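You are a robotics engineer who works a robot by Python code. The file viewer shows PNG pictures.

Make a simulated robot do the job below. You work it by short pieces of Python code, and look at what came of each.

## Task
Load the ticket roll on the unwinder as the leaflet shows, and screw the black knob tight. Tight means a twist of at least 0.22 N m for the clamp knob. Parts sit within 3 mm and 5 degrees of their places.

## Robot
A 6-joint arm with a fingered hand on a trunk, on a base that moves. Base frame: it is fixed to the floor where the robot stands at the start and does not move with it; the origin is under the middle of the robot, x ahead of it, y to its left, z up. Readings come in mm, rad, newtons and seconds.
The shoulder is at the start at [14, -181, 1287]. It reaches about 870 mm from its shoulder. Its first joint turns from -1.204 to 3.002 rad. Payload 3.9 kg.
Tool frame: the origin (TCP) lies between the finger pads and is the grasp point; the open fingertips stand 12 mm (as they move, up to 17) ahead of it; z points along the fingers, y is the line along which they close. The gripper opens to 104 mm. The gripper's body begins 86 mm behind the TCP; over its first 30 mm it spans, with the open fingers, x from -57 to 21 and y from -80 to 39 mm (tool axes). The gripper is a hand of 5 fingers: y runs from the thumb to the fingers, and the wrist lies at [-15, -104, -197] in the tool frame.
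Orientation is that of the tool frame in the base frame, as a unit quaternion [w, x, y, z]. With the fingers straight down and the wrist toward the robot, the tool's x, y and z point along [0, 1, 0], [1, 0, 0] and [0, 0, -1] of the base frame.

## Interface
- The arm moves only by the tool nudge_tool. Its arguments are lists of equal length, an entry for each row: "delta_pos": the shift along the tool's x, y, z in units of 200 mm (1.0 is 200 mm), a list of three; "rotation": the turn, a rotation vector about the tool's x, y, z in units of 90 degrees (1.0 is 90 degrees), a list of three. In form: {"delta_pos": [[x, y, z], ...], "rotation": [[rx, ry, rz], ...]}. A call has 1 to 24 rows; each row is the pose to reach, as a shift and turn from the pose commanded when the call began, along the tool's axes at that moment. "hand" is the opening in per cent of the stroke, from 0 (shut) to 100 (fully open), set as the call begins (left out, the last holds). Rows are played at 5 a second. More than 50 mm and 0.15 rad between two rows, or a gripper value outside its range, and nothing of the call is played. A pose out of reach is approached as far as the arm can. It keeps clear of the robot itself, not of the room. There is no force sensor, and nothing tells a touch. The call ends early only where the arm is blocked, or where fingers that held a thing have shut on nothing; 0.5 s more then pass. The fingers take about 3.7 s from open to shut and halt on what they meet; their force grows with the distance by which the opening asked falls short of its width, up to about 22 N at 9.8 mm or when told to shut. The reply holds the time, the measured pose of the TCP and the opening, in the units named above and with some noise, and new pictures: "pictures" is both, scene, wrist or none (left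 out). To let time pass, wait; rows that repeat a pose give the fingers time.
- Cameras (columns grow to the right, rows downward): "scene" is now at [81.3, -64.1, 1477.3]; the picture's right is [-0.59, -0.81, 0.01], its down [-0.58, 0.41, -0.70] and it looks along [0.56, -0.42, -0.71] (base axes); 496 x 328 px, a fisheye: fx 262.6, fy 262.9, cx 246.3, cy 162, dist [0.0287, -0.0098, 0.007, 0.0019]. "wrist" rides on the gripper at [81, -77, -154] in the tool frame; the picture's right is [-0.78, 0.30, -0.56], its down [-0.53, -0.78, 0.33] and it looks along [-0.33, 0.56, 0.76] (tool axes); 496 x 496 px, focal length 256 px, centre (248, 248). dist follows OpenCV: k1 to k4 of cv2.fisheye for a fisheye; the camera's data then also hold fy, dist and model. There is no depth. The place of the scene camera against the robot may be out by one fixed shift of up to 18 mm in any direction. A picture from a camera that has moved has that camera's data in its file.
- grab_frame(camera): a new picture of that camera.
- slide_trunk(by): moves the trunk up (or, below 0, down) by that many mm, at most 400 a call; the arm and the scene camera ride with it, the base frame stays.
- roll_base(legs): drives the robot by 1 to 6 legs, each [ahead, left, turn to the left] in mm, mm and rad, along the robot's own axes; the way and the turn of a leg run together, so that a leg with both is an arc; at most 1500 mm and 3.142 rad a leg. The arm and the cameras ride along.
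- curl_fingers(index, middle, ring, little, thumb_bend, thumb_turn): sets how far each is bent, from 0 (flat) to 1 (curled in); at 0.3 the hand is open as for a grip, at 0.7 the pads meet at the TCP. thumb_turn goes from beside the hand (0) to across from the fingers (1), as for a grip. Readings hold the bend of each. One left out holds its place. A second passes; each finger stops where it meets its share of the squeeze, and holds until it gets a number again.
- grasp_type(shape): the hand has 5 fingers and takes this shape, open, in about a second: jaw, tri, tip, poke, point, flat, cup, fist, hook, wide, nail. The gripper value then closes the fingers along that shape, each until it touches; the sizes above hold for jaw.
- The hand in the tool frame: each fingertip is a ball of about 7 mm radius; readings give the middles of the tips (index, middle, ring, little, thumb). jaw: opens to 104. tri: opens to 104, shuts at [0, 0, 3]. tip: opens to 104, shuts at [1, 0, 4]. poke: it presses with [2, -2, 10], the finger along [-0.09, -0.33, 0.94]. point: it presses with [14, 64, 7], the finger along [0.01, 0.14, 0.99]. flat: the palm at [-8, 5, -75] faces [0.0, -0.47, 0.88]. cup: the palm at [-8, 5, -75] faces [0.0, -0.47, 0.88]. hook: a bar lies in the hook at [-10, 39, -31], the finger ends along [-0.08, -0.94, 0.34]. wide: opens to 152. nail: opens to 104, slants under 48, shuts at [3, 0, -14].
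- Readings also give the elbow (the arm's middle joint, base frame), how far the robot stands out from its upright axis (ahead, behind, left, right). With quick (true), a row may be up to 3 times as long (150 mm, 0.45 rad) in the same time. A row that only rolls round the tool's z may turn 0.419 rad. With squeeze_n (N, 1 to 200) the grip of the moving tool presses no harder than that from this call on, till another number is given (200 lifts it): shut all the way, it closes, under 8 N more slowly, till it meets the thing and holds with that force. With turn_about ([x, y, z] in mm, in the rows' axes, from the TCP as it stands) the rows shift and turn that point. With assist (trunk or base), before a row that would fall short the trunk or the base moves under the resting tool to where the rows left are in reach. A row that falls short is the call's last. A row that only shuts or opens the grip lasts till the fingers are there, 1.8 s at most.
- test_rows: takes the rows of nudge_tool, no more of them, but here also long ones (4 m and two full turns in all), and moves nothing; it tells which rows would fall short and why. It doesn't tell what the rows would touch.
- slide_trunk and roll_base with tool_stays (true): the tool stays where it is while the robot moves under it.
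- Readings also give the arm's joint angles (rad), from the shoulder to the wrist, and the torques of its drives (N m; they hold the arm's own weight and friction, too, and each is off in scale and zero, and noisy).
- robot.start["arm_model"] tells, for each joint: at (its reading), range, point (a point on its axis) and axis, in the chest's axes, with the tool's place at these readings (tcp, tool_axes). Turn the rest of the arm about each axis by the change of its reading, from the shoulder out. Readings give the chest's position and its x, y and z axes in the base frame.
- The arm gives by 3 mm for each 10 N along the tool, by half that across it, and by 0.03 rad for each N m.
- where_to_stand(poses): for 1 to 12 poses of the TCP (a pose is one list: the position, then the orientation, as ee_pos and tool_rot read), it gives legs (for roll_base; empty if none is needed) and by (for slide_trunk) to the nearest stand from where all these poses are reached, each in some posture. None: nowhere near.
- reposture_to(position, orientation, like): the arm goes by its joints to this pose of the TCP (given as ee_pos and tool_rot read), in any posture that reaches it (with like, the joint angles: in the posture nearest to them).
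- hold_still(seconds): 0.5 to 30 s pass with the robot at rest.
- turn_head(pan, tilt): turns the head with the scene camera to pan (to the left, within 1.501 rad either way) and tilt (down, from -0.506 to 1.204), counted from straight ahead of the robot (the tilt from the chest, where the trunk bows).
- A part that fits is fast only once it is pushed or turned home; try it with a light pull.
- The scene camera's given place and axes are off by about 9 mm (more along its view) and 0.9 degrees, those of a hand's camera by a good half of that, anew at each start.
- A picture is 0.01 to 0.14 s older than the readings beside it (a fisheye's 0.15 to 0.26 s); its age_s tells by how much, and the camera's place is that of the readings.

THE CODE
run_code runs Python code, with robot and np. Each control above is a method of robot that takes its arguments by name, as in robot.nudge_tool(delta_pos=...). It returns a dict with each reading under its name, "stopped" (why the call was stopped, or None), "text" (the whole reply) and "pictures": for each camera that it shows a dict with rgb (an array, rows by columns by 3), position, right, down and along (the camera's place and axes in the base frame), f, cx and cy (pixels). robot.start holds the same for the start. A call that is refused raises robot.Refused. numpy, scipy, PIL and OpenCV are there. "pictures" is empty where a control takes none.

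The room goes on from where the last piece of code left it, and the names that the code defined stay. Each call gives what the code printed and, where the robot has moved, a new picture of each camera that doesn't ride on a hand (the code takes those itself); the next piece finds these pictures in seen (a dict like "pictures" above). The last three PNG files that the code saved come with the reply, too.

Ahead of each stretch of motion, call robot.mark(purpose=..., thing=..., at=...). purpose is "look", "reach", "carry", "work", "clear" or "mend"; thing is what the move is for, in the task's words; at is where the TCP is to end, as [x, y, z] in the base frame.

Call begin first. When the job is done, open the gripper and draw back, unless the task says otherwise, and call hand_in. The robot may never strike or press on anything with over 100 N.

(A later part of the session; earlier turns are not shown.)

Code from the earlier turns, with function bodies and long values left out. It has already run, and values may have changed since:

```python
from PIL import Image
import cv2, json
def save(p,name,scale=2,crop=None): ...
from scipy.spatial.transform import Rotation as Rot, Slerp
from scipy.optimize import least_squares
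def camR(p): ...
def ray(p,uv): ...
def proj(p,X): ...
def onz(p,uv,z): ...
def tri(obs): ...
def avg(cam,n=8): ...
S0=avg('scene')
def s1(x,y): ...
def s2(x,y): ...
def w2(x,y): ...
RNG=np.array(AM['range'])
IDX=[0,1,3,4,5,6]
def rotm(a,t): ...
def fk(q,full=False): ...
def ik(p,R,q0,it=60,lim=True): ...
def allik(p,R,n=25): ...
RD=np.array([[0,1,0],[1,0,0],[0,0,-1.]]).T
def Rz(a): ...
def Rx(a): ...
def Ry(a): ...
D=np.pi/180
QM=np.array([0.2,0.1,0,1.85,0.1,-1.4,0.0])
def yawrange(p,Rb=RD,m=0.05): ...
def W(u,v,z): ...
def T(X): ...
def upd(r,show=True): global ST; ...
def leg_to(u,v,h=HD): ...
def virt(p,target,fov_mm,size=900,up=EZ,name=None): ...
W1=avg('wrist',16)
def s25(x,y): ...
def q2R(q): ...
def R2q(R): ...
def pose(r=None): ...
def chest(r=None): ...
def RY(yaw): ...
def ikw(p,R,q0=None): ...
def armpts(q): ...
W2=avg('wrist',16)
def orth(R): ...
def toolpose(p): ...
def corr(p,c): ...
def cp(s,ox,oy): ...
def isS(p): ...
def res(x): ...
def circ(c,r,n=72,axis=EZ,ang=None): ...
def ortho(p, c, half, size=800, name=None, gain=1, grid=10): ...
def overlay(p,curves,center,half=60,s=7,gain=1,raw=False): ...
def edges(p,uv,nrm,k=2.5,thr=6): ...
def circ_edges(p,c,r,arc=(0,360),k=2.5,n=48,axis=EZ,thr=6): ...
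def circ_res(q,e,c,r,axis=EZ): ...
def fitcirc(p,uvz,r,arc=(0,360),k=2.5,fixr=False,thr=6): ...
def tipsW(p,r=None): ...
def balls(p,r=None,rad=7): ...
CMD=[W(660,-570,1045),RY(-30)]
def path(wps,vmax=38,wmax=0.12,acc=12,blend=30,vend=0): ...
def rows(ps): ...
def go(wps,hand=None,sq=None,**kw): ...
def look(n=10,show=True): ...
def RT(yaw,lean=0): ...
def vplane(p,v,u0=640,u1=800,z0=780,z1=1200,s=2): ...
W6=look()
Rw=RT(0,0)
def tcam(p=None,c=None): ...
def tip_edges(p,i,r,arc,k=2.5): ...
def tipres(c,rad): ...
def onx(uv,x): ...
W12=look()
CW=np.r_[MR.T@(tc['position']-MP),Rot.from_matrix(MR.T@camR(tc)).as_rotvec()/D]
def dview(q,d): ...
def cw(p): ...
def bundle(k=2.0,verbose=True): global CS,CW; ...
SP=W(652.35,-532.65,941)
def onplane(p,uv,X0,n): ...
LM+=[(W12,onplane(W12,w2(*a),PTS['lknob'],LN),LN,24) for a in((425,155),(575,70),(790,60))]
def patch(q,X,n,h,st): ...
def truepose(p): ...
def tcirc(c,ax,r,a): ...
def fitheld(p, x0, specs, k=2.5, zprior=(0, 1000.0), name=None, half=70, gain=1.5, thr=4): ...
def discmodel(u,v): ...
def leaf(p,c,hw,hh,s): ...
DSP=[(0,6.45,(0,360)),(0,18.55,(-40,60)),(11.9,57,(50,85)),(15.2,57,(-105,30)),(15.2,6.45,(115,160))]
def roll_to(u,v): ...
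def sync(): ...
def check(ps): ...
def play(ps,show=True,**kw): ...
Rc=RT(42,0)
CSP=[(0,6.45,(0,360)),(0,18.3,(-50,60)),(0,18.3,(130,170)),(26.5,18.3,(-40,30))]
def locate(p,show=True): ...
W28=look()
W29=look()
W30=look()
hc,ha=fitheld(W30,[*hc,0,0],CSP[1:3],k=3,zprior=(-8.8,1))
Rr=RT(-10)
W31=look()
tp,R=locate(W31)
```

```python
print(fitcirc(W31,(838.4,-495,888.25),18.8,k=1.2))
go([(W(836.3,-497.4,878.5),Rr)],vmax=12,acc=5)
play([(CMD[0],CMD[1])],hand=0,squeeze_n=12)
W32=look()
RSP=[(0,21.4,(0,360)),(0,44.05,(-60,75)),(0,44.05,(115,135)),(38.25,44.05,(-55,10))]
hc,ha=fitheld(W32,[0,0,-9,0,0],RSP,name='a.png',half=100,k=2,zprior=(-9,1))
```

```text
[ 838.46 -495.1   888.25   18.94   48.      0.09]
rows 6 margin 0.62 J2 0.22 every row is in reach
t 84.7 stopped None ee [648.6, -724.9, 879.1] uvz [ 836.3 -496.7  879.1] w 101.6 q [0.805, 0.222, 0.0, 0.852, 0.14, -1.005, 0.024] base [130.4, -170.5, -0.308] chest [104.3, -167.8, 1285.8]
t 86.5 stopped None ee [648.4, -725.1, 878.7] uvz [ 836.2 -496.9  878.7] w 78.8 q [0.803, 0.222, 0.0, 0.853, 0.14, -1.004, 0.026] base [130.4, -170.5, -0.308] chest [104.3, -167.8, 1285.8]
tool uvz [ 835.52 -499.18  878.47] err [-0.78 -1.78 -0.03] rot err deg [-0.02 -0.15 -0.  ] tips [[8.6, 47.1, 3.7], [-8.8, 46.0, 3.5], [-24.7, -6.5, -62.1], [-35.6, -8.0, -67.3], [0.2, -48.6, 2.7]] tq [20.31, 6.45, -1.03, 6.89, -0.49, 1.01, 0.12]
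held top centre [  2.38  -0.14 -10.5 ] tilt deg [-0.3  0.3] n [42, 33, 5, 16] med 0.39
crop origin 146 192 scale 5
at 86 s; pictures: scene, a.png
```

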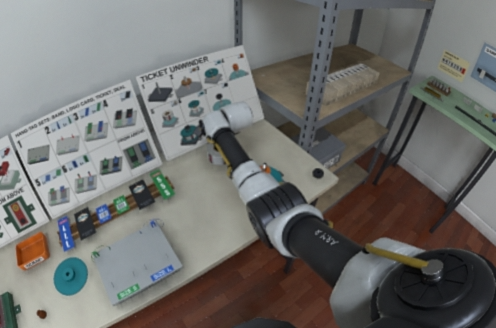

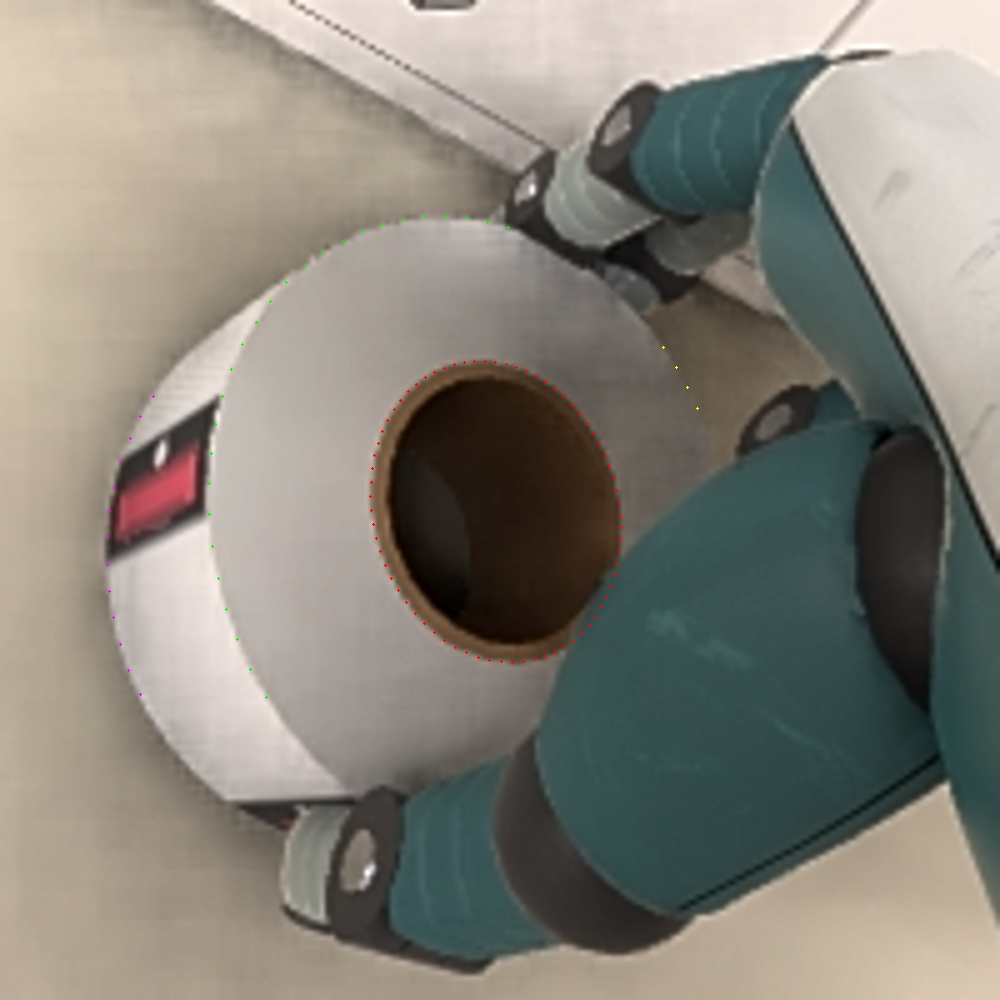

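```python
robot.mark(purpose='carry',thing='ticket roll',at=W(652.5,-535,905).tolist())
go([(W(834,-497.4,940),Rr),(W(760,-512,985),RT(-5)),(W(652.8,-536,985),Rw)],vmax=28,acc=6,blend=30)
W33=look();tp,R=locate(W33)
RSP=[(0,21.4,(-120,170)),(0,44.05,(-60,75)),(0,44.05,(115,135)),(38.25,44.05,(-65,20)),(38.25,19.0,(100,170))]
hc,ha=fitheld(W33,[*hc,0,0],RSP,name='a.png',half=100,k=3,zprior=(-10,1))
print('spindle in tool',R.T@(SP-tp),'hole bottom',hc+38.25*ha)
```

```text
rows 14 margin 0.52 J2 0.22 every row is in reach
t 90.6 stopped None ee [460.6, -707.3, 985.5] uvz [ 651.7 -536.3  985.5] w 78.8 q [0.187, 0.812, 0.0, 1.946, 0.719, -1.368, 0.269] base [130.4, -170.5, -0.308] chest [102.4, -168.2, 1287.3]
tool uvz [ 652.31 -538.03  986.06] err [-0.49 -2.03  1.06] rot err deg [ 0.06 -0.13  0.  ] tips [[8.6, 47.1, 3.7], [-8.8, 46.0, 3.5], [-25.2, -4.0, -65.4], [-37.1, -6.1, -69.3], [0.2, -48.6, 2.7]] tq [12.03, 16.76, -1.27, 4.7, -0.71, 1.11, 0.07]
landmarks [1, 2, 3, 5, 6, 7, 8, 9, 10, 11] res [-0.2 -0.1  0.2  0.1 -0.1 -0.   0.  -0.  -0.   0.2  0.  -0.   0.1  0.1 -0.1  0.1 -0.1 -0.1  0.1 -0.1] 
 located [ 652.36 -535.79  984.81] minus cmd [-0.44  0.21 -0.19] [ 0.03 -0.16  0.08]
held top centre [  2.59  -0.33 -10.64] tilt deg [-0.3  0.1] n [37, 33, 5, 20, 9] med 0.47
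crop origin 146 192 scale 5
spindle in tool [ 3.12  -0.132 43.806] hole bottom [ 2.417 -0.272 27.605]
at 91 s; pictures: scene, a.png
```

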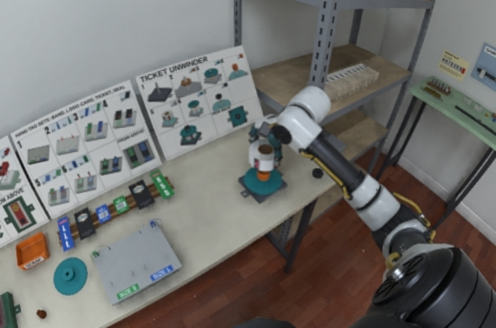

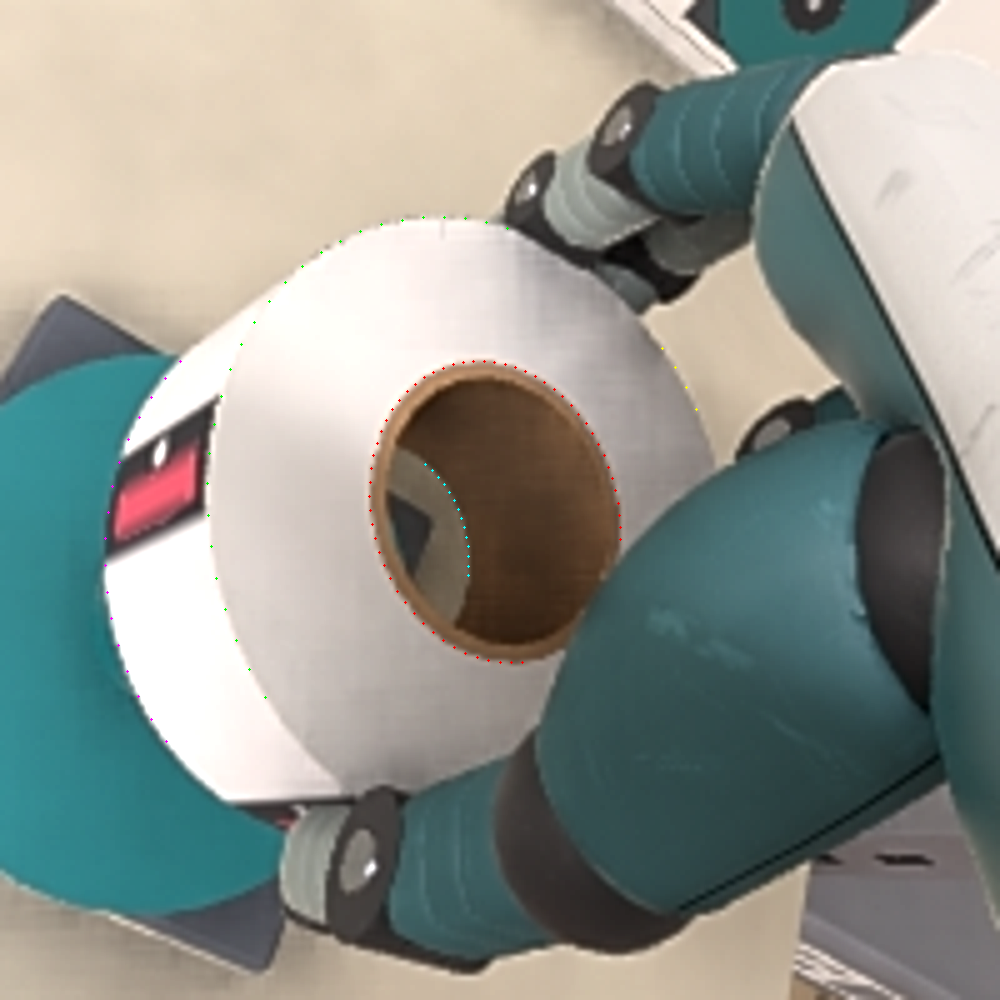

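```python
go([(W(652.8,-535.7,945),Rw)],vmax=14,acc=5)
W34=look();tp,R=locate(W34)
hc,ha=fitheld(W34,[*hc,0,0],RSP[:4],k=3,zprior=(-10.5,.5))
print('core top in tool',R.T@(SP-[0,0,26]-tp),'hole bottom',hc+38.25*ha)
Image.fromarray(overlay(W34,[circ(SP,4,30),circ(SP-[0,0,26],18.4,60)],(240,295),40,12,gain=2)).save('a.png')
```

```text
rows 6 margin 0.59 J2 0.73 every row is in reach
t 92.2 stopped None ee [462.1, -706.9, 944.0] uvz [ 653.  -535.5  944. ] w 78.8 q [0.145, 0.74, 0.0, 1.888, 0.656, -1.3, 0.215] base [130.4, -170.5, -0.308] chest [102.4, -168.2, 1287.3]
tool uvz [ 653.08 -536.35  944.7 ] err [ 0.28 -0.65 -0.3 ] rot err deg [ 0.03 -0.05 -0.01] tips [[8.6, 47.1, 3.7], [-8.8, 46.0, 3.5], [-25.2, -4.0, -65.4], [-37.1, -6.1, -69.3], [0.2, -48.6, 2.7]] tq [11.81, 16.02, -1.16, 5.44, -0.64, 1.04, 0.1]
landmarks [1, 2, 4, 5, 6, 7, 8, 9, 10, 11] res [-0.2 -0.1  0.2  0.1  0.1  0.1 -0.  -0.   0.1  0.2 -0.  -0.   0.1 -0.1 -0.   0.  -0.2 -0.1 -0.  -0. ] 
 located [ 652.63 -535.76  944.6 ] minus cmd [-0.17 -0.06 -0.4 ] [ 0.05 -0.05  0.14]
held top centre [  2.61  -0.33 -10.69] tilt deg [-0.2 -0.1] n [37, 33, 5, 20] med 0.44
core top in tool [ 3.087 -0.292 29.602] hole bottom [ 2.48  -0.402 27.564]
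crop origin 200 255 scale 12
at 92 s; pictures: scene, a.png
```

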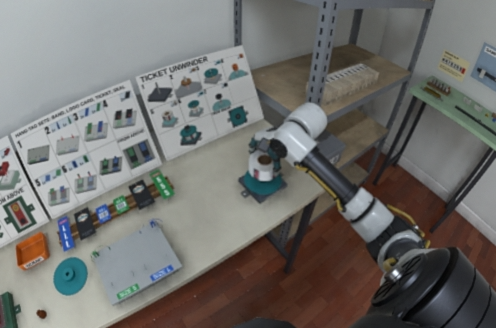

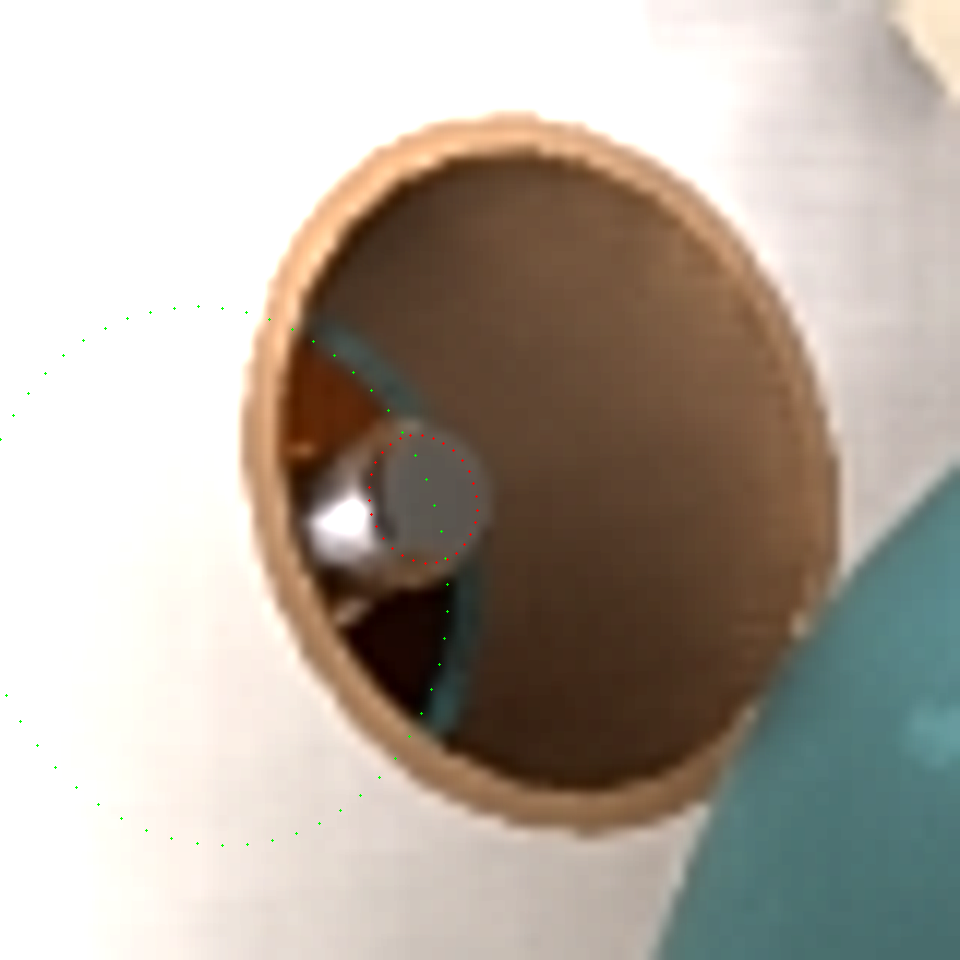

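```python
play([(W(652.9,-535.4,z),Rw) for z in(943,940.5,937.5)])
W35=look();tp,R=locate(W35)
hc,ha=fitheld(W35,[*hc,0,0],RSP[:4],k=3,zprior=(-10.5,2))
print('bottom z',T(tp+R@(hc+38.25*ha)))
Image.fromarray(overlay(W35,[],(240,295),40,12,gain=2)).save('a.png')
```

```text
t 93.2 stopped None ee [461.4, -706.8, 937.3] uvz [ 652.4 -535.6  937.3] w 76.5 q [0.141, 0.728, 0.0, 1.876, 0.644, -1.288, 0.204] base [130.4, -170.5, -0.308] chest [102.6, -168.1, 1287.3]
tool uvz [ 652.04 -535.7   937.48] err [-0.86 -0.3  -0.02] rot err deg [-0.02 -0.06  0.05] tips [[8.7, 46.1, 4.3], [-8.8, 46.0, 3.5], [-25.2, -4.0, -65.4], [-37.1, -6.1, -69.3], [0.2, -48.6, 2.7]] tq [10.68, 17.33, -1.06, 5.29, -0.52, 1.33, 0.11]
landmarks [1, 2, 4, 5, 6, 7, 8, 9, 10, 11] res [-0.4 -0.1  0.2  0.1  0.1  0.1 -0.1  0.1  0.2  0.1 -0.  -0.   0.1 -0.1 -0.   0.  -0.1 -0.1 -0.   0. ] 
 located [ 653.19 -534.81  937.53] minus cmd [0.29 0.59 0.03] [ 0.08 -0.12  0.14]
held top centre [  2.32  -0.54 -11.02] tilt deg [0.2 0.1] n [37, 33, 5, 19] med 0.46
bottom z [ 652.739 -532.311  910.31 ]
crop origin 200 255 scale 12
at 93 s; pictures: scene, a.png
```

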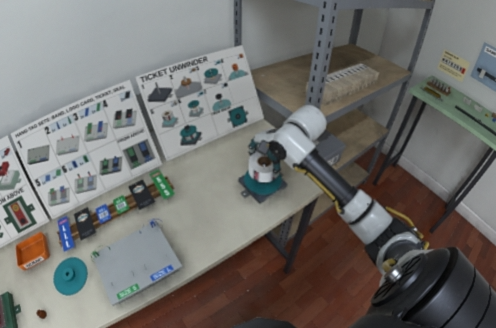

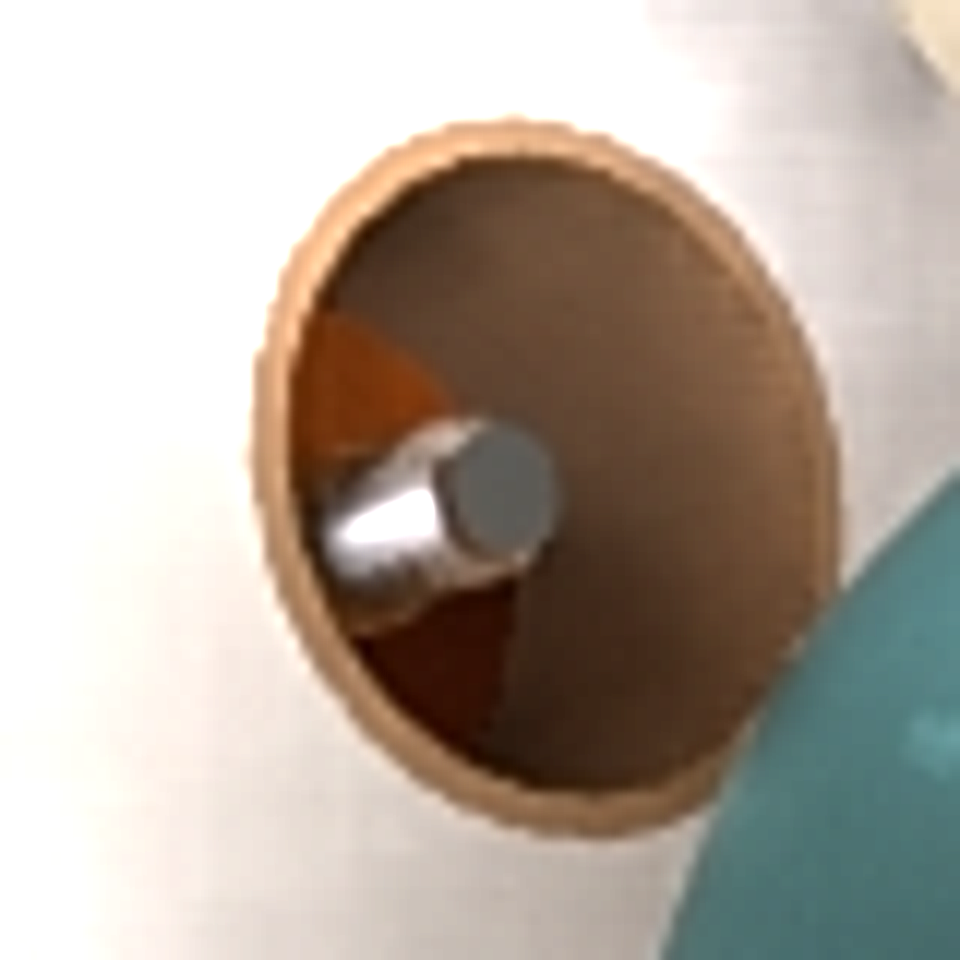

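```python
play([(W(652.7,-535.6,z),Rw) for z in(933,926,920,916.5,913.5,910.5)])
W36=look();tp,R=locate(W36)
hc,ha=fitheld(W36,[*hc,0,0],RSP[1:4],k=3,zprior=(-10.5,2))
zb=T(tp+R@(hc+38.25*ha));print('bottom z',zb)
if zb[2]<885.5:
    play([(W(652.7,-535.6,z),Rw) for z in(907,904.5,902.8)])
    W36=look();tp,R=locate(W36)
    hc,ha=fitheld(W36,[*hc,0,0],RSP[1:4],k=3,zprior=(-10.5,2))
    print('bottom z',T(tp+R@(hc+38.25*ha)))
Image.fromarray(overlay(W36,[],(240,295),100,5,gain=1.3)).save('a.png')
```

```text
t 94.7 stopped None ee [462.3, -705.9, 910.7] uvz [ 652.9 -534.5  910.7] w 76.5 q [0.124, 0.679, 0.0, 1.827, 0.607, -1.239, 0.164] base [130.4, -170.5, -0.308] chest [102.5, -168.1, 1287.3]
tool uvz [ 652.89 -535.77  910.49] err [ 0.19 -0.17 -0.01] rot err deg [ 0.09 -0.1  -0.01] tips [[8.7, 46.1, 4.3], [-8.8, 46.0, 3.5], [-25.2, -4.0, -65.4], [-37.1, -6.1, -69.3], [0.2, -48.6, 2.7]] tq [10.76, 16.85, -1.0, 5.98, -0.52, 1.29, 0.06]
landmarks [1, 2, 3, 4, 5, 6, 7, 8, 9] res [-0.3 -0.4  0.6  0.  -0.1  0.1  0.1  0.1 -0.2  0.   0.6 -0.1 -0.3  0.2 -0.  -0.   0.  -0. ] 
 located [ 653.31 -534.64  910.73] minus cmd [0.61 0.96 0.23] [ 0.07 -0.15  0.12]
held top centre [  2.39  -0.52 -11.02] tilt deg [0.1 0. ] n [33, 5, 19] med 0.62
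bottom z [ 652.869 -532.15   883.502]
t 95.7 stopped None ee [462.9, -707.9, 904.2] uvz [ 654.1 -536.2  904.2] w 76.3 q [0.119, 0.668, 0.0, 1.812, 0.599, -1.222, 0.152] base [130.4, -170.5, -0.308] chest [102.2, -167.7, 1287.3]
tool uvz [ 652.66 -536.23  903.05] err [-0.04 -0.63  0.25] rot err deg [-0.03 -0.17 -0.03] tips [[8.7, 46.1, 4.3], [-8.8, 46.0, 3.5], [-25.2, -4.0, -65.4], [-37.1, -6.1, -69.3], [-0.5, -49.2, 2.5]] tq [10.64, 14.55, -1.12, 5.21, -0.48, 0.85, 0.08]
landmarks [1, 2, 3, 4, 5, 7, 8, 9] res [-0.4 -0.4  0.8  0.1 -0.2  0.1  0.1 -0.  -0.1  0.  -0.1  0.   0.1 -0.   0.1 -0.1] 
 located [ 652.95 -535.5   903.22] minus cmd [0.25 0.1  0.42] [ 0.1 -0.2  0.2]
held top centre [  2.4   -0.45 -11.02] tilt deg [-0.2 -0. ] n [33, 4, 19] med 0.42
bottom z [ 652.567 -533.205  875.996]
crop origin 140 195 scale 5
at 96 s; pictures: scene, a.png
```

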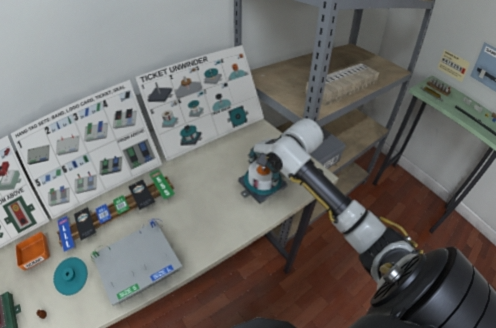

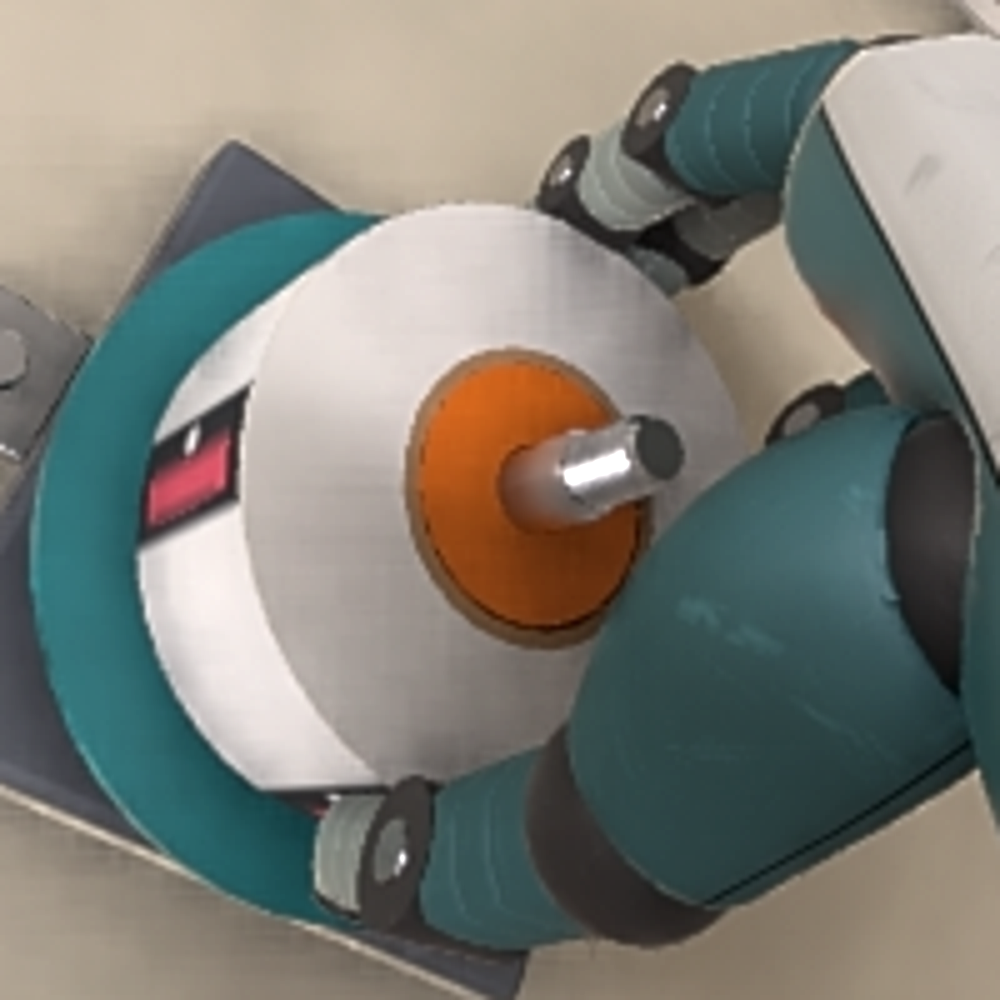

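```python
print('feet',T(onz(cw(S0),(128,311),0)),T(onz(cw(W2),w2(640,858),0)))
robot.mark(purpose='clear',thing='ticket roll',at=W(653,-530,980).tolist())
play([(CMD[0]+[0,0,0.8],CMD[1])],hand=100)
Re=RT(15)
go([(W(652.7,-535.6,980),Rw),(W(691,-330,975),Re)],vmax=40,acc=10,blend=22)
S6=avg('scene');save(S6,'s.png',8,(205,130,325,230))
robot.mark(purpose='reach',thing='upper disc',at=W(692,95,865).tolist())
roll_to(175,300)
W37=look();save(W37,'w.png',2)
print(fitcirc(W37,(692,95,865.2),6.4,k=5),fitcirc(W37,(692,95,850),57,(80,200),k=5))
```

```text
feet [569.413 508.789   0.   ] [   56.8   -1722.185     0.   ]
t 97.3 stopped None ee [463.2, -707.7, 903.7] uvz [ 654.3 -535.9  903.7] w 99.9 q [0.12, 0.667, 0.0, 1.812, 0.599, -1.223, 0.15] base [130.4, -170.5, -0.308] chest [102.4, -167.8, 1287.3]
rows 11 margin 0.32 J2 0.01 every row is in reach
t 100.0 stopped None ee [560.6, -523.3, 975.8] uvz [ 691.9 -330.8  975.8] w 99.9 q [0.424, 0.002, 0.0, 1.918, 0.161, -1.698, -0.197] base [130.4, -170.5, -0.308] chest [102.9, -166.4, 1287.5]
t 103.2 stopped None ee [686.9, -119.3, 977.7] uvz [691.   92.5 977.7] w 99.9 q [0.424, 0.002, 0.0, 1.92, 0.161, -1.7, -0.195] base [256.3, 224.9, -0.298] chest [228.8, 233.9, 1286.4]
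base [176.935 291.485   0.   ] -0.298 cmd [694.393  90.122 975.   ]
tool uvz [691.82  93.12 975.58] err [-2.58  3.    0.58] rot err deg [-0.03 -0.04  0.02] tips [[9.2, 58.1, 2.9], [-9.2, 59.4, 4.2], [-25.3, -6.5, -56.1], [-36.0, -7.2, -61.7], [-0.3, -60.1, 0.9]] tq [14.43, 2.51, -1.18, 5.8, -0.19, 1.08, 0.16]
[691.18  94.3  865.2    6.31  48.     0.1 ] [691.17  94.3  850.    56.62  48.     0.07]
at 103 s; pictures: scene, s.png, w.png
```

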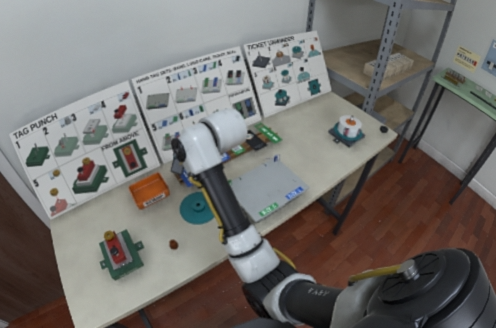

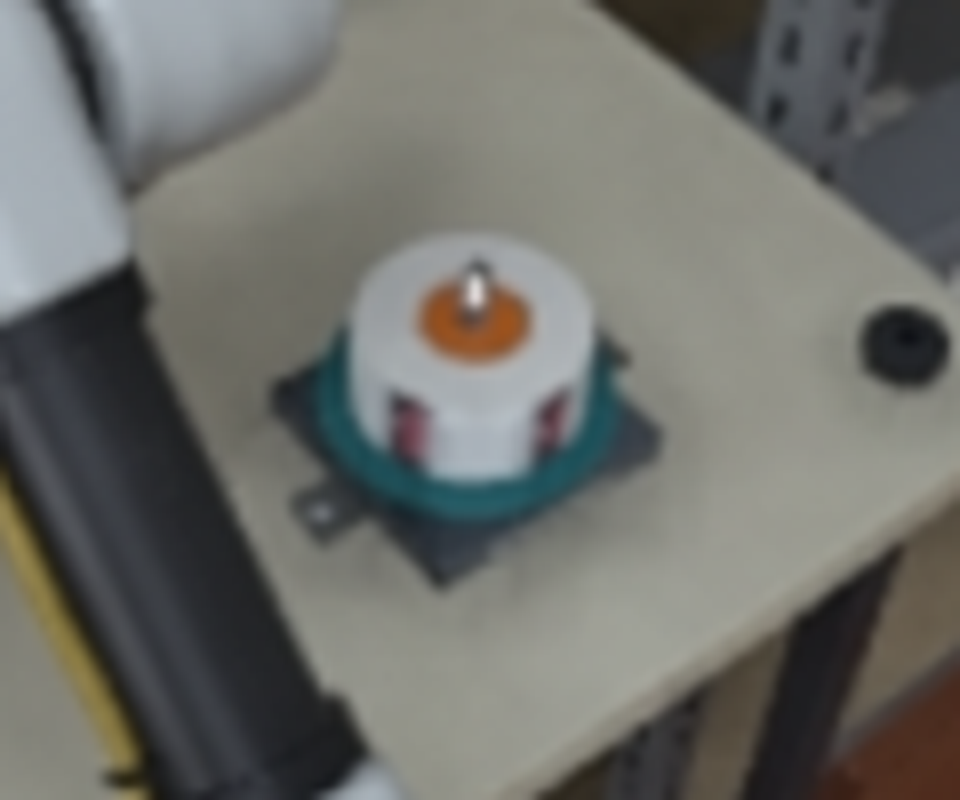

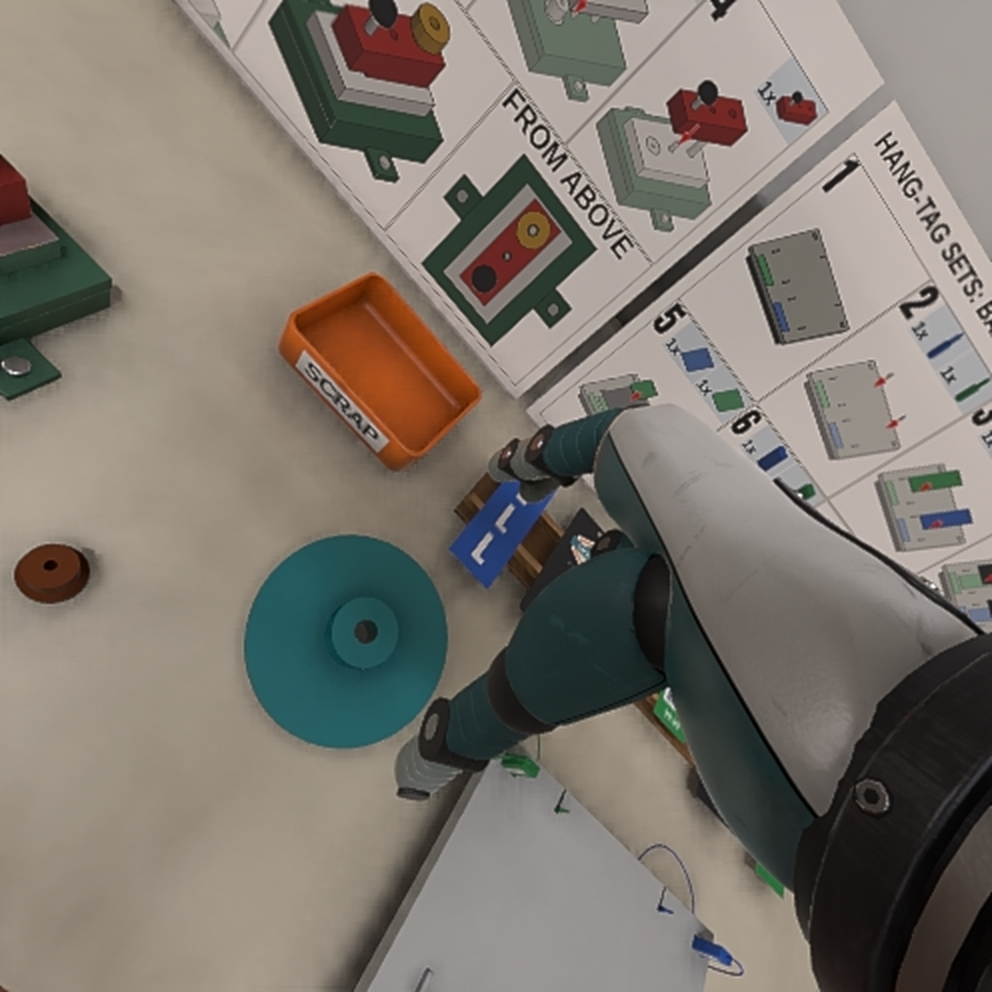

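```python
CMD[:]=sync()
tp,R=toolpose(W37);off=T(tp-CMD[0]);print(off)
go([(W(691.2-off[0]*.7,93.8-off[1]*.7,866),Re)],hand=48,vmax=20,acc=5)
W38=look()
hc,ha=fitheld(W38,[0,0,0.8,0,0],DSP,name='a.png',half=85,k=4,zprior=(1,1))
```

```text
sync [691.05  92.63 976.79] shift [-3.35  2.51  1.79] [-0.04 -0.09 -0.04] rms 0.38
[ 0.769  0.487 -1.216]
rows 10 margin 0.32 J2 0.01 every row is in reach
t 105.4 stopped None ee [687.9, -118.1, 866.0] uvz [691.6  93.9 866. ] w 48.6 q [0.274, -0.005, 0.0, 1.74, 0.152, -1.374, -0.241] base [256.3, 224.9, -0.298] chest [228.0, 233.0, 1285.3]
tool uvz [691.29  94.21 865.83] err [ 0.63  0.75 -0.17] rot err deg [0.07 0.17 0.04] tips [[8.7, 31.9, 3.8], [-9.1, 31.5, 3.7], [-25.4, -7.0, -55.0], [-37.0, -7.2, -61.9], [0.3, -33.3, 2.3]] tq [12.67, 0.78, -1.35, 6.42, -0.36, 1.03, 0.03]
held top centre [-0.16  0.07  2.2 ] tilt deg [-0.1  0. ] n [45, 12, 9, 34, 5] med 0.34
crop origin 154 212 scale 5
at 105 s; pictures: scene, a.png
```

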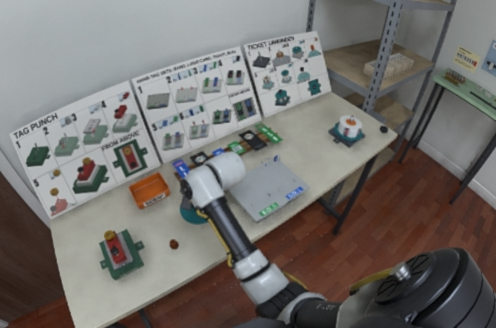

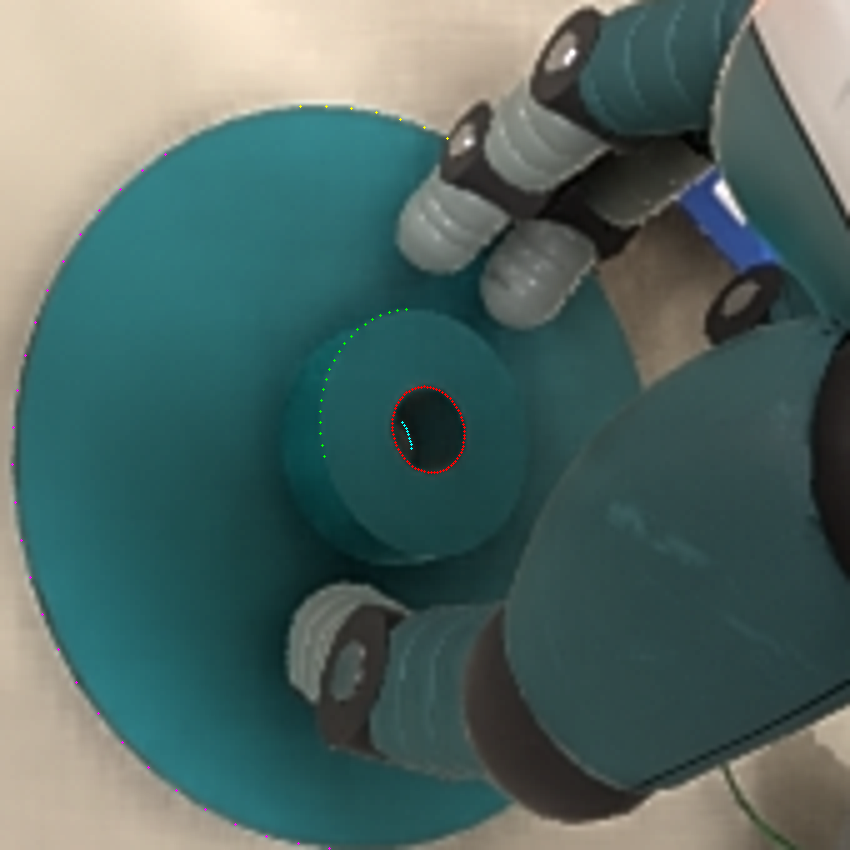

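```python
p0=CMD[0]+W(0.3,-0.7,-3.0)
play([(p0,Re)]*3,hand=0,squeeze_n=8)
W39=look();hc,ha=fitheld(W39,[0,0,-0.5,0,0],DSP,k=3)
robot.mark(purpose='carry',thing='upper disc',at=W(652.4,-533.6,931).tolist())
r=play([(p0+[0,0,z],Re) for z in(4,12,24,36)])
W40=look();hc,ha=fitheld(W40,[*hc,0,0],DSP,name='a.png',half=90,k=4)
```

```text
t 106.5 stopped None ee [686.1, -118.2, 865.7] uvz [689.9  93.3 865.7] w 28.9 q [0.272, -0.002, 0.0, 1.738, 0.155, -1.374, -0.241] base [256.3, 224.9, -0.298] chest [227.7, 233.0, 1286.9]
tool uvz [690.25  91.88 865.61] err [-0.71 -0.88  2.61] rot err deg [-0.01  0.17 -0.04] tips [[9.5, 24.5, 3.4], [-9.7, 25.6, 3.1], [-25.4, -7.0, -55.0], [-37.0, -7.2, -61.9], [-0.3, -22.8, 3.5]] tq [10.9, 2.05, -1.17, 5.54, -0.19, 0.75, 0.07]
held top centre [0.43 0.98 0.44] tilt deg [-0.3  0.2] n [44, 12, 9, 34, 6] med 0.36
t 107.7 stopped None ee [686.5, -119.5, 899.7] uvz [690.7  92.2 899.7] w 30.2 q [0.307, -0.002, 0.0, 1.808, 0.152, -1.473, -0.225] base [256.3, 224.9, -0.298] chest [228.8, 232.3, 1286.1]
tool uvz [691.08  92.4  900.26] err [ 0.12 -0.36  1.26] rot err deg [-0.02 -0.03 -0.02] tips [[9.3, 21.7, 4.4], [-8.7, 23.5, 3.9], [-25.8, -7.6, -63.7], [-35.5, -8.0, -68.5], [-0.2, -22.9, 3.7]] tq [13.97, 2.12, -1.41, 6.3, -0.22, 0.89, 0.12]
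held top centre [-0.16  1.43  0.94] tilt deg [-1.6  0.6] n [44, 12, 9, 34, 6] med 0.65
crop origin 150 205 scale 5
at 108 s; pictures: scene, a.png
```

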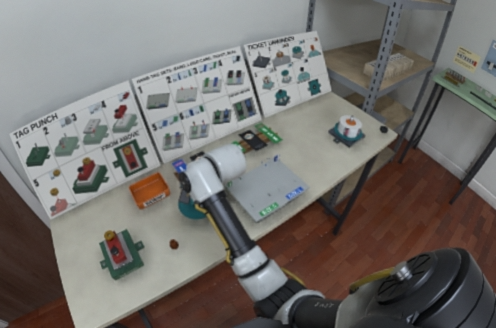

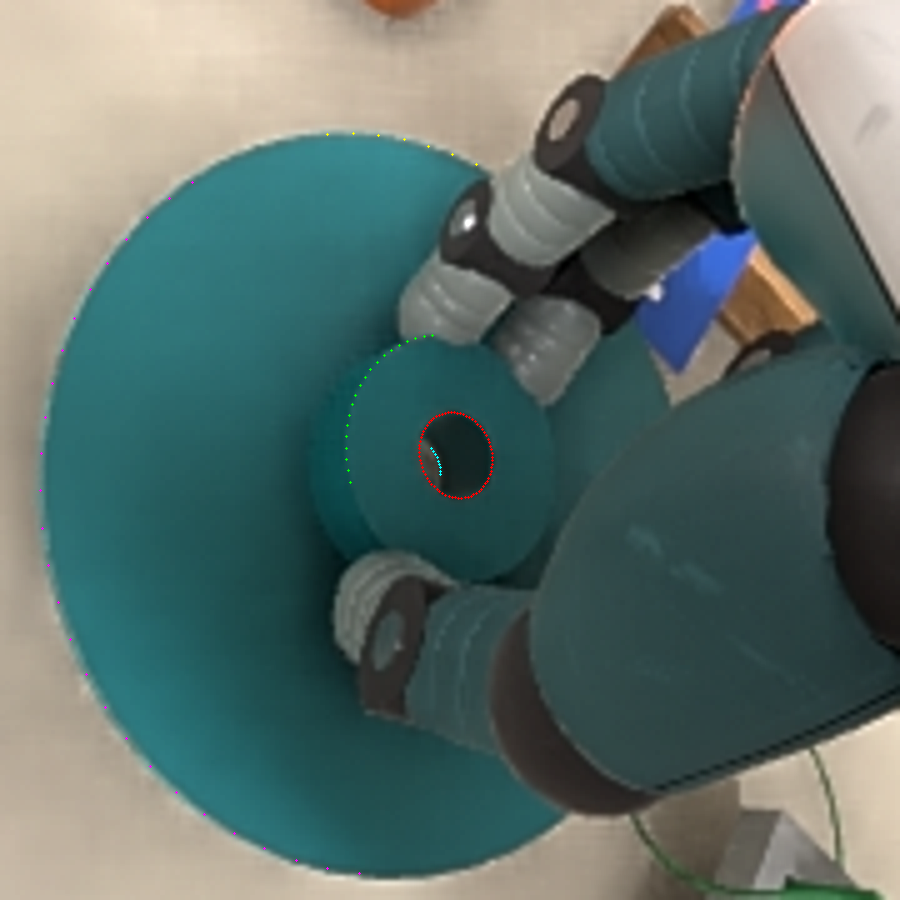

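```python
def yr(p,m=0.05):
    out=[]
    for sgn in(-1,1):
        q=QM.copy();last=None
        for y in range(0,200,5):
            q,e=ik(np.array(p,float),Rz(sgn*y*D)@RD,q)
            if e<1e-3 and np.min(np.minimum(q-RNG[:,0],RNG[:,1]-q)[IDX])>m and q[1]>-0.15 and q[3]>0.55:last=sgn*y
            else:break
        out.append(last)
    return out
for bu in(110,140,170,195):
    print(bu,[(bv,yr([652-bu+30,-533-bv+3,942-1287+8]),yr([652-bu+30,-533-bv+3,942-1350+8])) for bv in(-270,-220,-180,-140,-100,-60)])
for bu,bv in[(170,-140),(170,-100),(195,-100)]:print(yr([572-bu+30,-696-bv+3,865-1287+8]))
```

```text
110 [(-270, [-70, 85], [-125, 105]), (-220, [-110, 90], [-125, 95]), (-180, [-115, 95], [-120, 85]), (-140, [-130, 85], [-120, 75]), (-100, [-125, 70], [-115, 60]), (-60, [-120, 55], [-110, 45])]
140 [(-270, [-55, 85], [-65, 95]), (-220, [-100, 85], [-120, 100]), (-180, [-100, 85], [-130, 105]), (-140, [-110, 85], [-135, 90]), (-100, [-115, 85], [-130, 75]), (-60, [-135, 70], [-125, 60])]
170 [(-270, [-50, 85], [-55, 95]), (-220, [-95, 85], [-110, 95]), (-180, [-95, 85], [-115, 95]), (-140, [-100, 85], [-120, 95]), (-100, [-105, 85], [-130, 90]), (-60, [-115, 85], [-140, 75])]
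195 [(-270, [-45, 85], [-50, 90]), (-220, [-90, 85], [-105, 95]), (-180, [-90, 85], [-110, 95]), (-140, [-90, 85], [-110, 95]), (-100, [-95, 85], [-115, 95]), (-60, [-100, 80], [-130, 90])]
[-160, 70]
[-145, 50]
[-160, 55]
at 108 s; pictures: none, as the robot has not moved
```

```python
go([(W(685,75,968),RT(12))],vmax=22,acc=6)
roll_to(160,-165)
W41=look();CMD[:]=sync()
hc,ha=fitheld(W41,[*hc,0,0],DSP,k=4)
assert hc[2]<2.5 and np.abs(ha[:2]).max()<0.08
go([(W(652,-526,969),Rw),(W(651.0,-532.6,961),Rw)],vmax=28,acc=6,blend=10)
W42=look();tp,R=locate(W42)
hc,ha=fitheld(W42,[*hc,0,0],DSP,name='a.png',half=110,k=3)
print('spindle in tool',R.T@(SP-tp),'hole bottom',hc+15.2*ha)
```

```text
rows 7 margin 0.34 J2 0.01 every row is in reach
t 109.4 stopped None ee [676.1, -134.3, 968.4] uvz [685.2  74.9 968.4] w 30.2 q [0.391, 0.045, 0.0, 1.932, 0.168, -1.677, -0.138] base [256.3, 224.9, -0.298] chest [228.9, 232.2, 1286.1]
t 112.9 stopped None ee [521.5, -559.3, 967.8] uvz [ 665.4 -376.9  967.8] w 30.2 q [0.386, 0.045, 0.0, 1.937, 0.169, -1.669, -0.14] base [97.6, -194.3, -0.31] chest [75.7, -189.3, 1286.3]
base [ 151.442 -156.024    0.   ] -0.31 cmd [ 656.873 -378.59   968.   ]
tool uvz [ 665.48 -375.73  968.28] err [8.61 2.86 0.28] rot err deg [-0.04 -0.22  0.4 ] tips [[9.3, 21.7, 4.4], [-8.7, 23.5, 3.9], [-26.0, -5.2, -64.9], [-36.7, -5.6, -69.9], [-0.2, -22.9, 3.7]] tq [14.29, 3.23, -1.29, 5.71, -0.21, 1.18, 0.14]
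sync [ 665.04 -377.34  968.36] shift [8.17 1.25 0.36] [ 0.02 -0.18  0.43] rms 0.47
held top centre [0.17 1.16 0.38] tilt deg [-1.9  0.5] n [44, 12, 9, 34, 6] med 0.58
rows 10 margin 0.35 J2 0.07 every row is in reach
t 115.1 stopped None ee [463.6, -703.4, 960.4] uvz [ 653.4 -531.7  960.4] w 30.2 q [0.267, 0.585, 0.0, 1.885, 0.545, -1.445, 0.169] base [97.7, -194.3, -0.31] chest [74.6, -189.7, 1286.3]
tool uvz [ 652.66 -533.03  960.94] err [ 1.66 -0.43 -0.06] rot err deg [0.3  0.09 0.12] tips [[9.3, 21.7, 4.4], [-8.7, 23.5, 3.9], [-26.0, -5.2, -64.9], [-36.7, -5.6, -69.9], [-0.2, -22.9, 3.7]] tq [11.94, 13.82, -1.19, 5.54, -0.54, 1.16, 0.1]
landmarks [1, 2, 3, 5, 6, 7, 8, 9, 10, 11] res [ 0.2 -0.   0.1  0.1 -0.4 -0.1 -0.  -0.   0.1  0.1 -0.  -0.   0.  -0.1 -0.1  0.  -0.1 -0.  -0.1 -0. ] 
 located [ 652.3  -531.92  960.16] minus cmd [ 1.3   0.68 -0.84] [0.42 0.05 0.27]
held top centre [ 0.48  0.85 -0.32] tilt deg [-1.7  0. ] n [45, 13, 9, 34, 6] med 0.56
crop origin 130 185 scale 4
spindle in tool [-0.876  0.059 19.15 ] hole bottom [ 0.038  0.862 14.875]
at 115 s; pictures: scene, a.png
```

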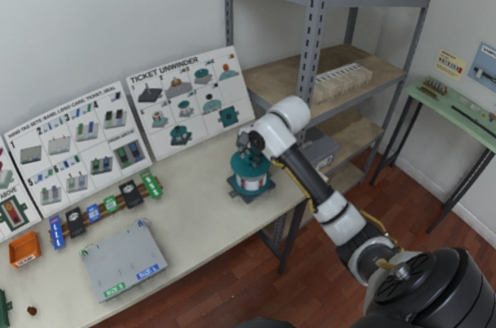

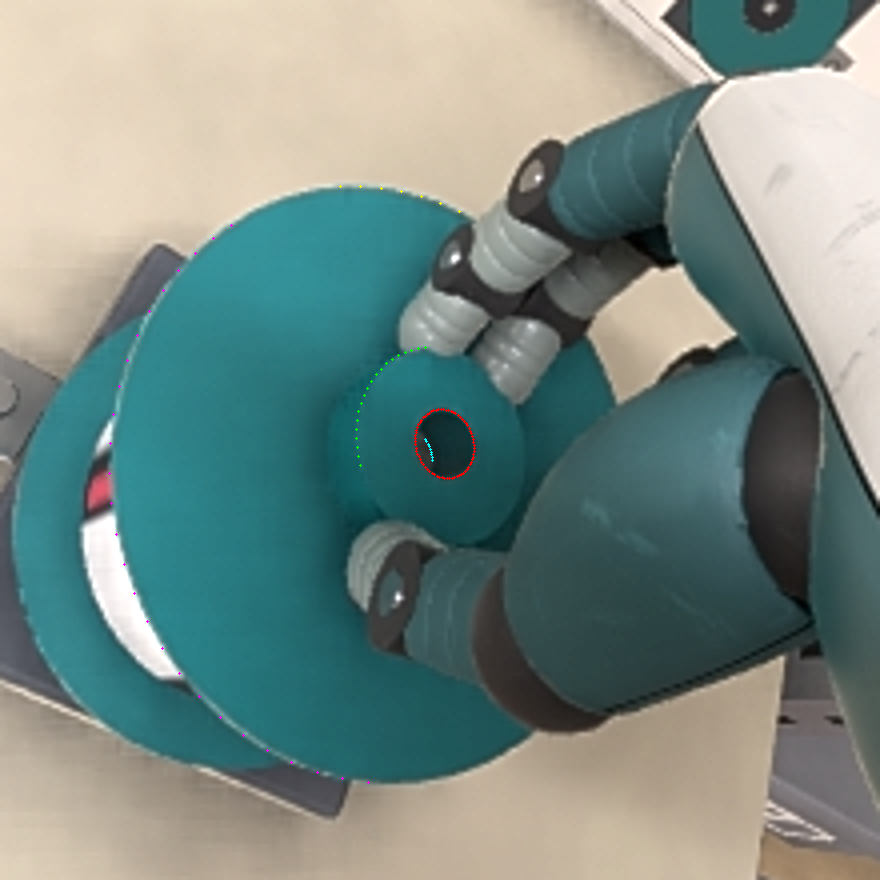

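```python
Rl=RT(0,-1.0)
play([(W(650.1,-533.6,z),Rl) for z in(958.5,955,951,947,943,939)])
W43=look();tp,R=locate(W43)
hc,ha=fitheld(W43,[*hc,0,0],DSP[1:4],k=3);zt=T(tp+R@hc);print('hub top',zt)
if zt[2]<940.5:
    play([(W(650.1,-533.6,z),Rl) for z in(935,932,930)])
    W43=look();tp,R=locate(W43)
    hc,ha=fitheld(W43,[*hc,0,0],DSP[1:4],k=3);zt=T(tp+R@hc);print('hub top',zt)
Image.fromarray(overlay(W43,[],(240,295),100,5,gain=1.3)).save('a.png')
ims=[ortho(p,(572.1,-696.2,868),30,500,gain=2.2) for p in(W1,W6,W12)]
Image.fromarray(np.hstack(ims)).save('b.png')
```

```text
t 116.8 stopped None ee [460.7, -705.1, 938.2] uvz [ 651.2 -534.2  938.2] w 28.5 q [0.229, 0.578, 0.0, 1.857, 0.539, -1.379, 0.157] base [97.7, -194.3, -0.31] chest [74.8, -189.3, 1286.3]
tool uvz [ 650.2  -534.39  939.04] err [ 0.1  -0.79  0.04] rot err deg [-0.19 -0.22  0.08] tips [[9.3, 21.7, 4.4], [-8.7, 23.5, 3.9], [-24.7, -4.0, -66.1], [-37.1, -4.8, -69.5], [-0.2, -22.9, 3.7]] tq [11.14, 14.77, -1.11, 5.47, -0.54, 1.0, 0.1]
landmarks [1, 2, 3, 4, 5, 6, 7, 8, 9, 10, 11] res [-0.2 -0.1  0.2  0.2 -0.1 -0.   0.1  0.  -0.   0.   0.2  0.1 -0.1 -0.1  0.2 -0.  -0.   0.  -0.1 -0.1 -0.1 -0.1] 
 located [ 651.04 -533.31  938.29] minus cmd [ 0.94  0.29 -0.71] [-0.18 -0.24  0.24]
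held top centre [-0.06  0.98 -0.01] tilt deg [ 1.1 -0.1] n [12, 9, 34] med 0.43
hub top [ 652.029 -533.366  938.299]
t 117.7 stopped None ee [461.4, -704.3, 930.9] uvz [ 651.6 -533.2  930.9] w 29.4 q [0.22, 0.565, 0.0, 1.845, 0.527, -1.36, 0.148] base [97.7, -194.3, -0.31] chest [74.8, -189.5, 1286.3]
tool uvz [ 650.1  -533.69  930.51] err [-0.   -0.09  0.51] rot err deg [-0.24 -0.15  0.05] tips [[9.3, 21.7, 4.4], [-8.7, 23.5, 3.9], [-24.7, -4.0, -66.1], [-37.1, -4.8, -69.5], [-0.2, -22.9, 3.7]] tq [11.14, 12.23, -1.25, 5.19, -0.47, 0.63, 0.05]
landmarks [1, 2, 3, 4, 5, 6, 7, 8, 9, 10, 11] res [-0.2 -0.   0.4  0.  -0.1  0.1  0.2 -0.  -0.   0.   0.2  0.1 -0.1 -0.   0.1 -0.1 -0.   0.  -0.1 -0.1 -0.1  0. ] 
 located [ 650.7  -533.25  930.18] minus cmd [0.6  0.35 0.18] [-0.22 -0.2   0.26]
held top centre [ 0.43  0.95 -0.08] tilt deg [ 0.6 -0.5] n [12, 9, 34] med 0.32
hub top [ 651.646 -532.821  930.273]
crop origin 140 195 scale 5
at 118 s; pictures: scene, a.png, b.png
```

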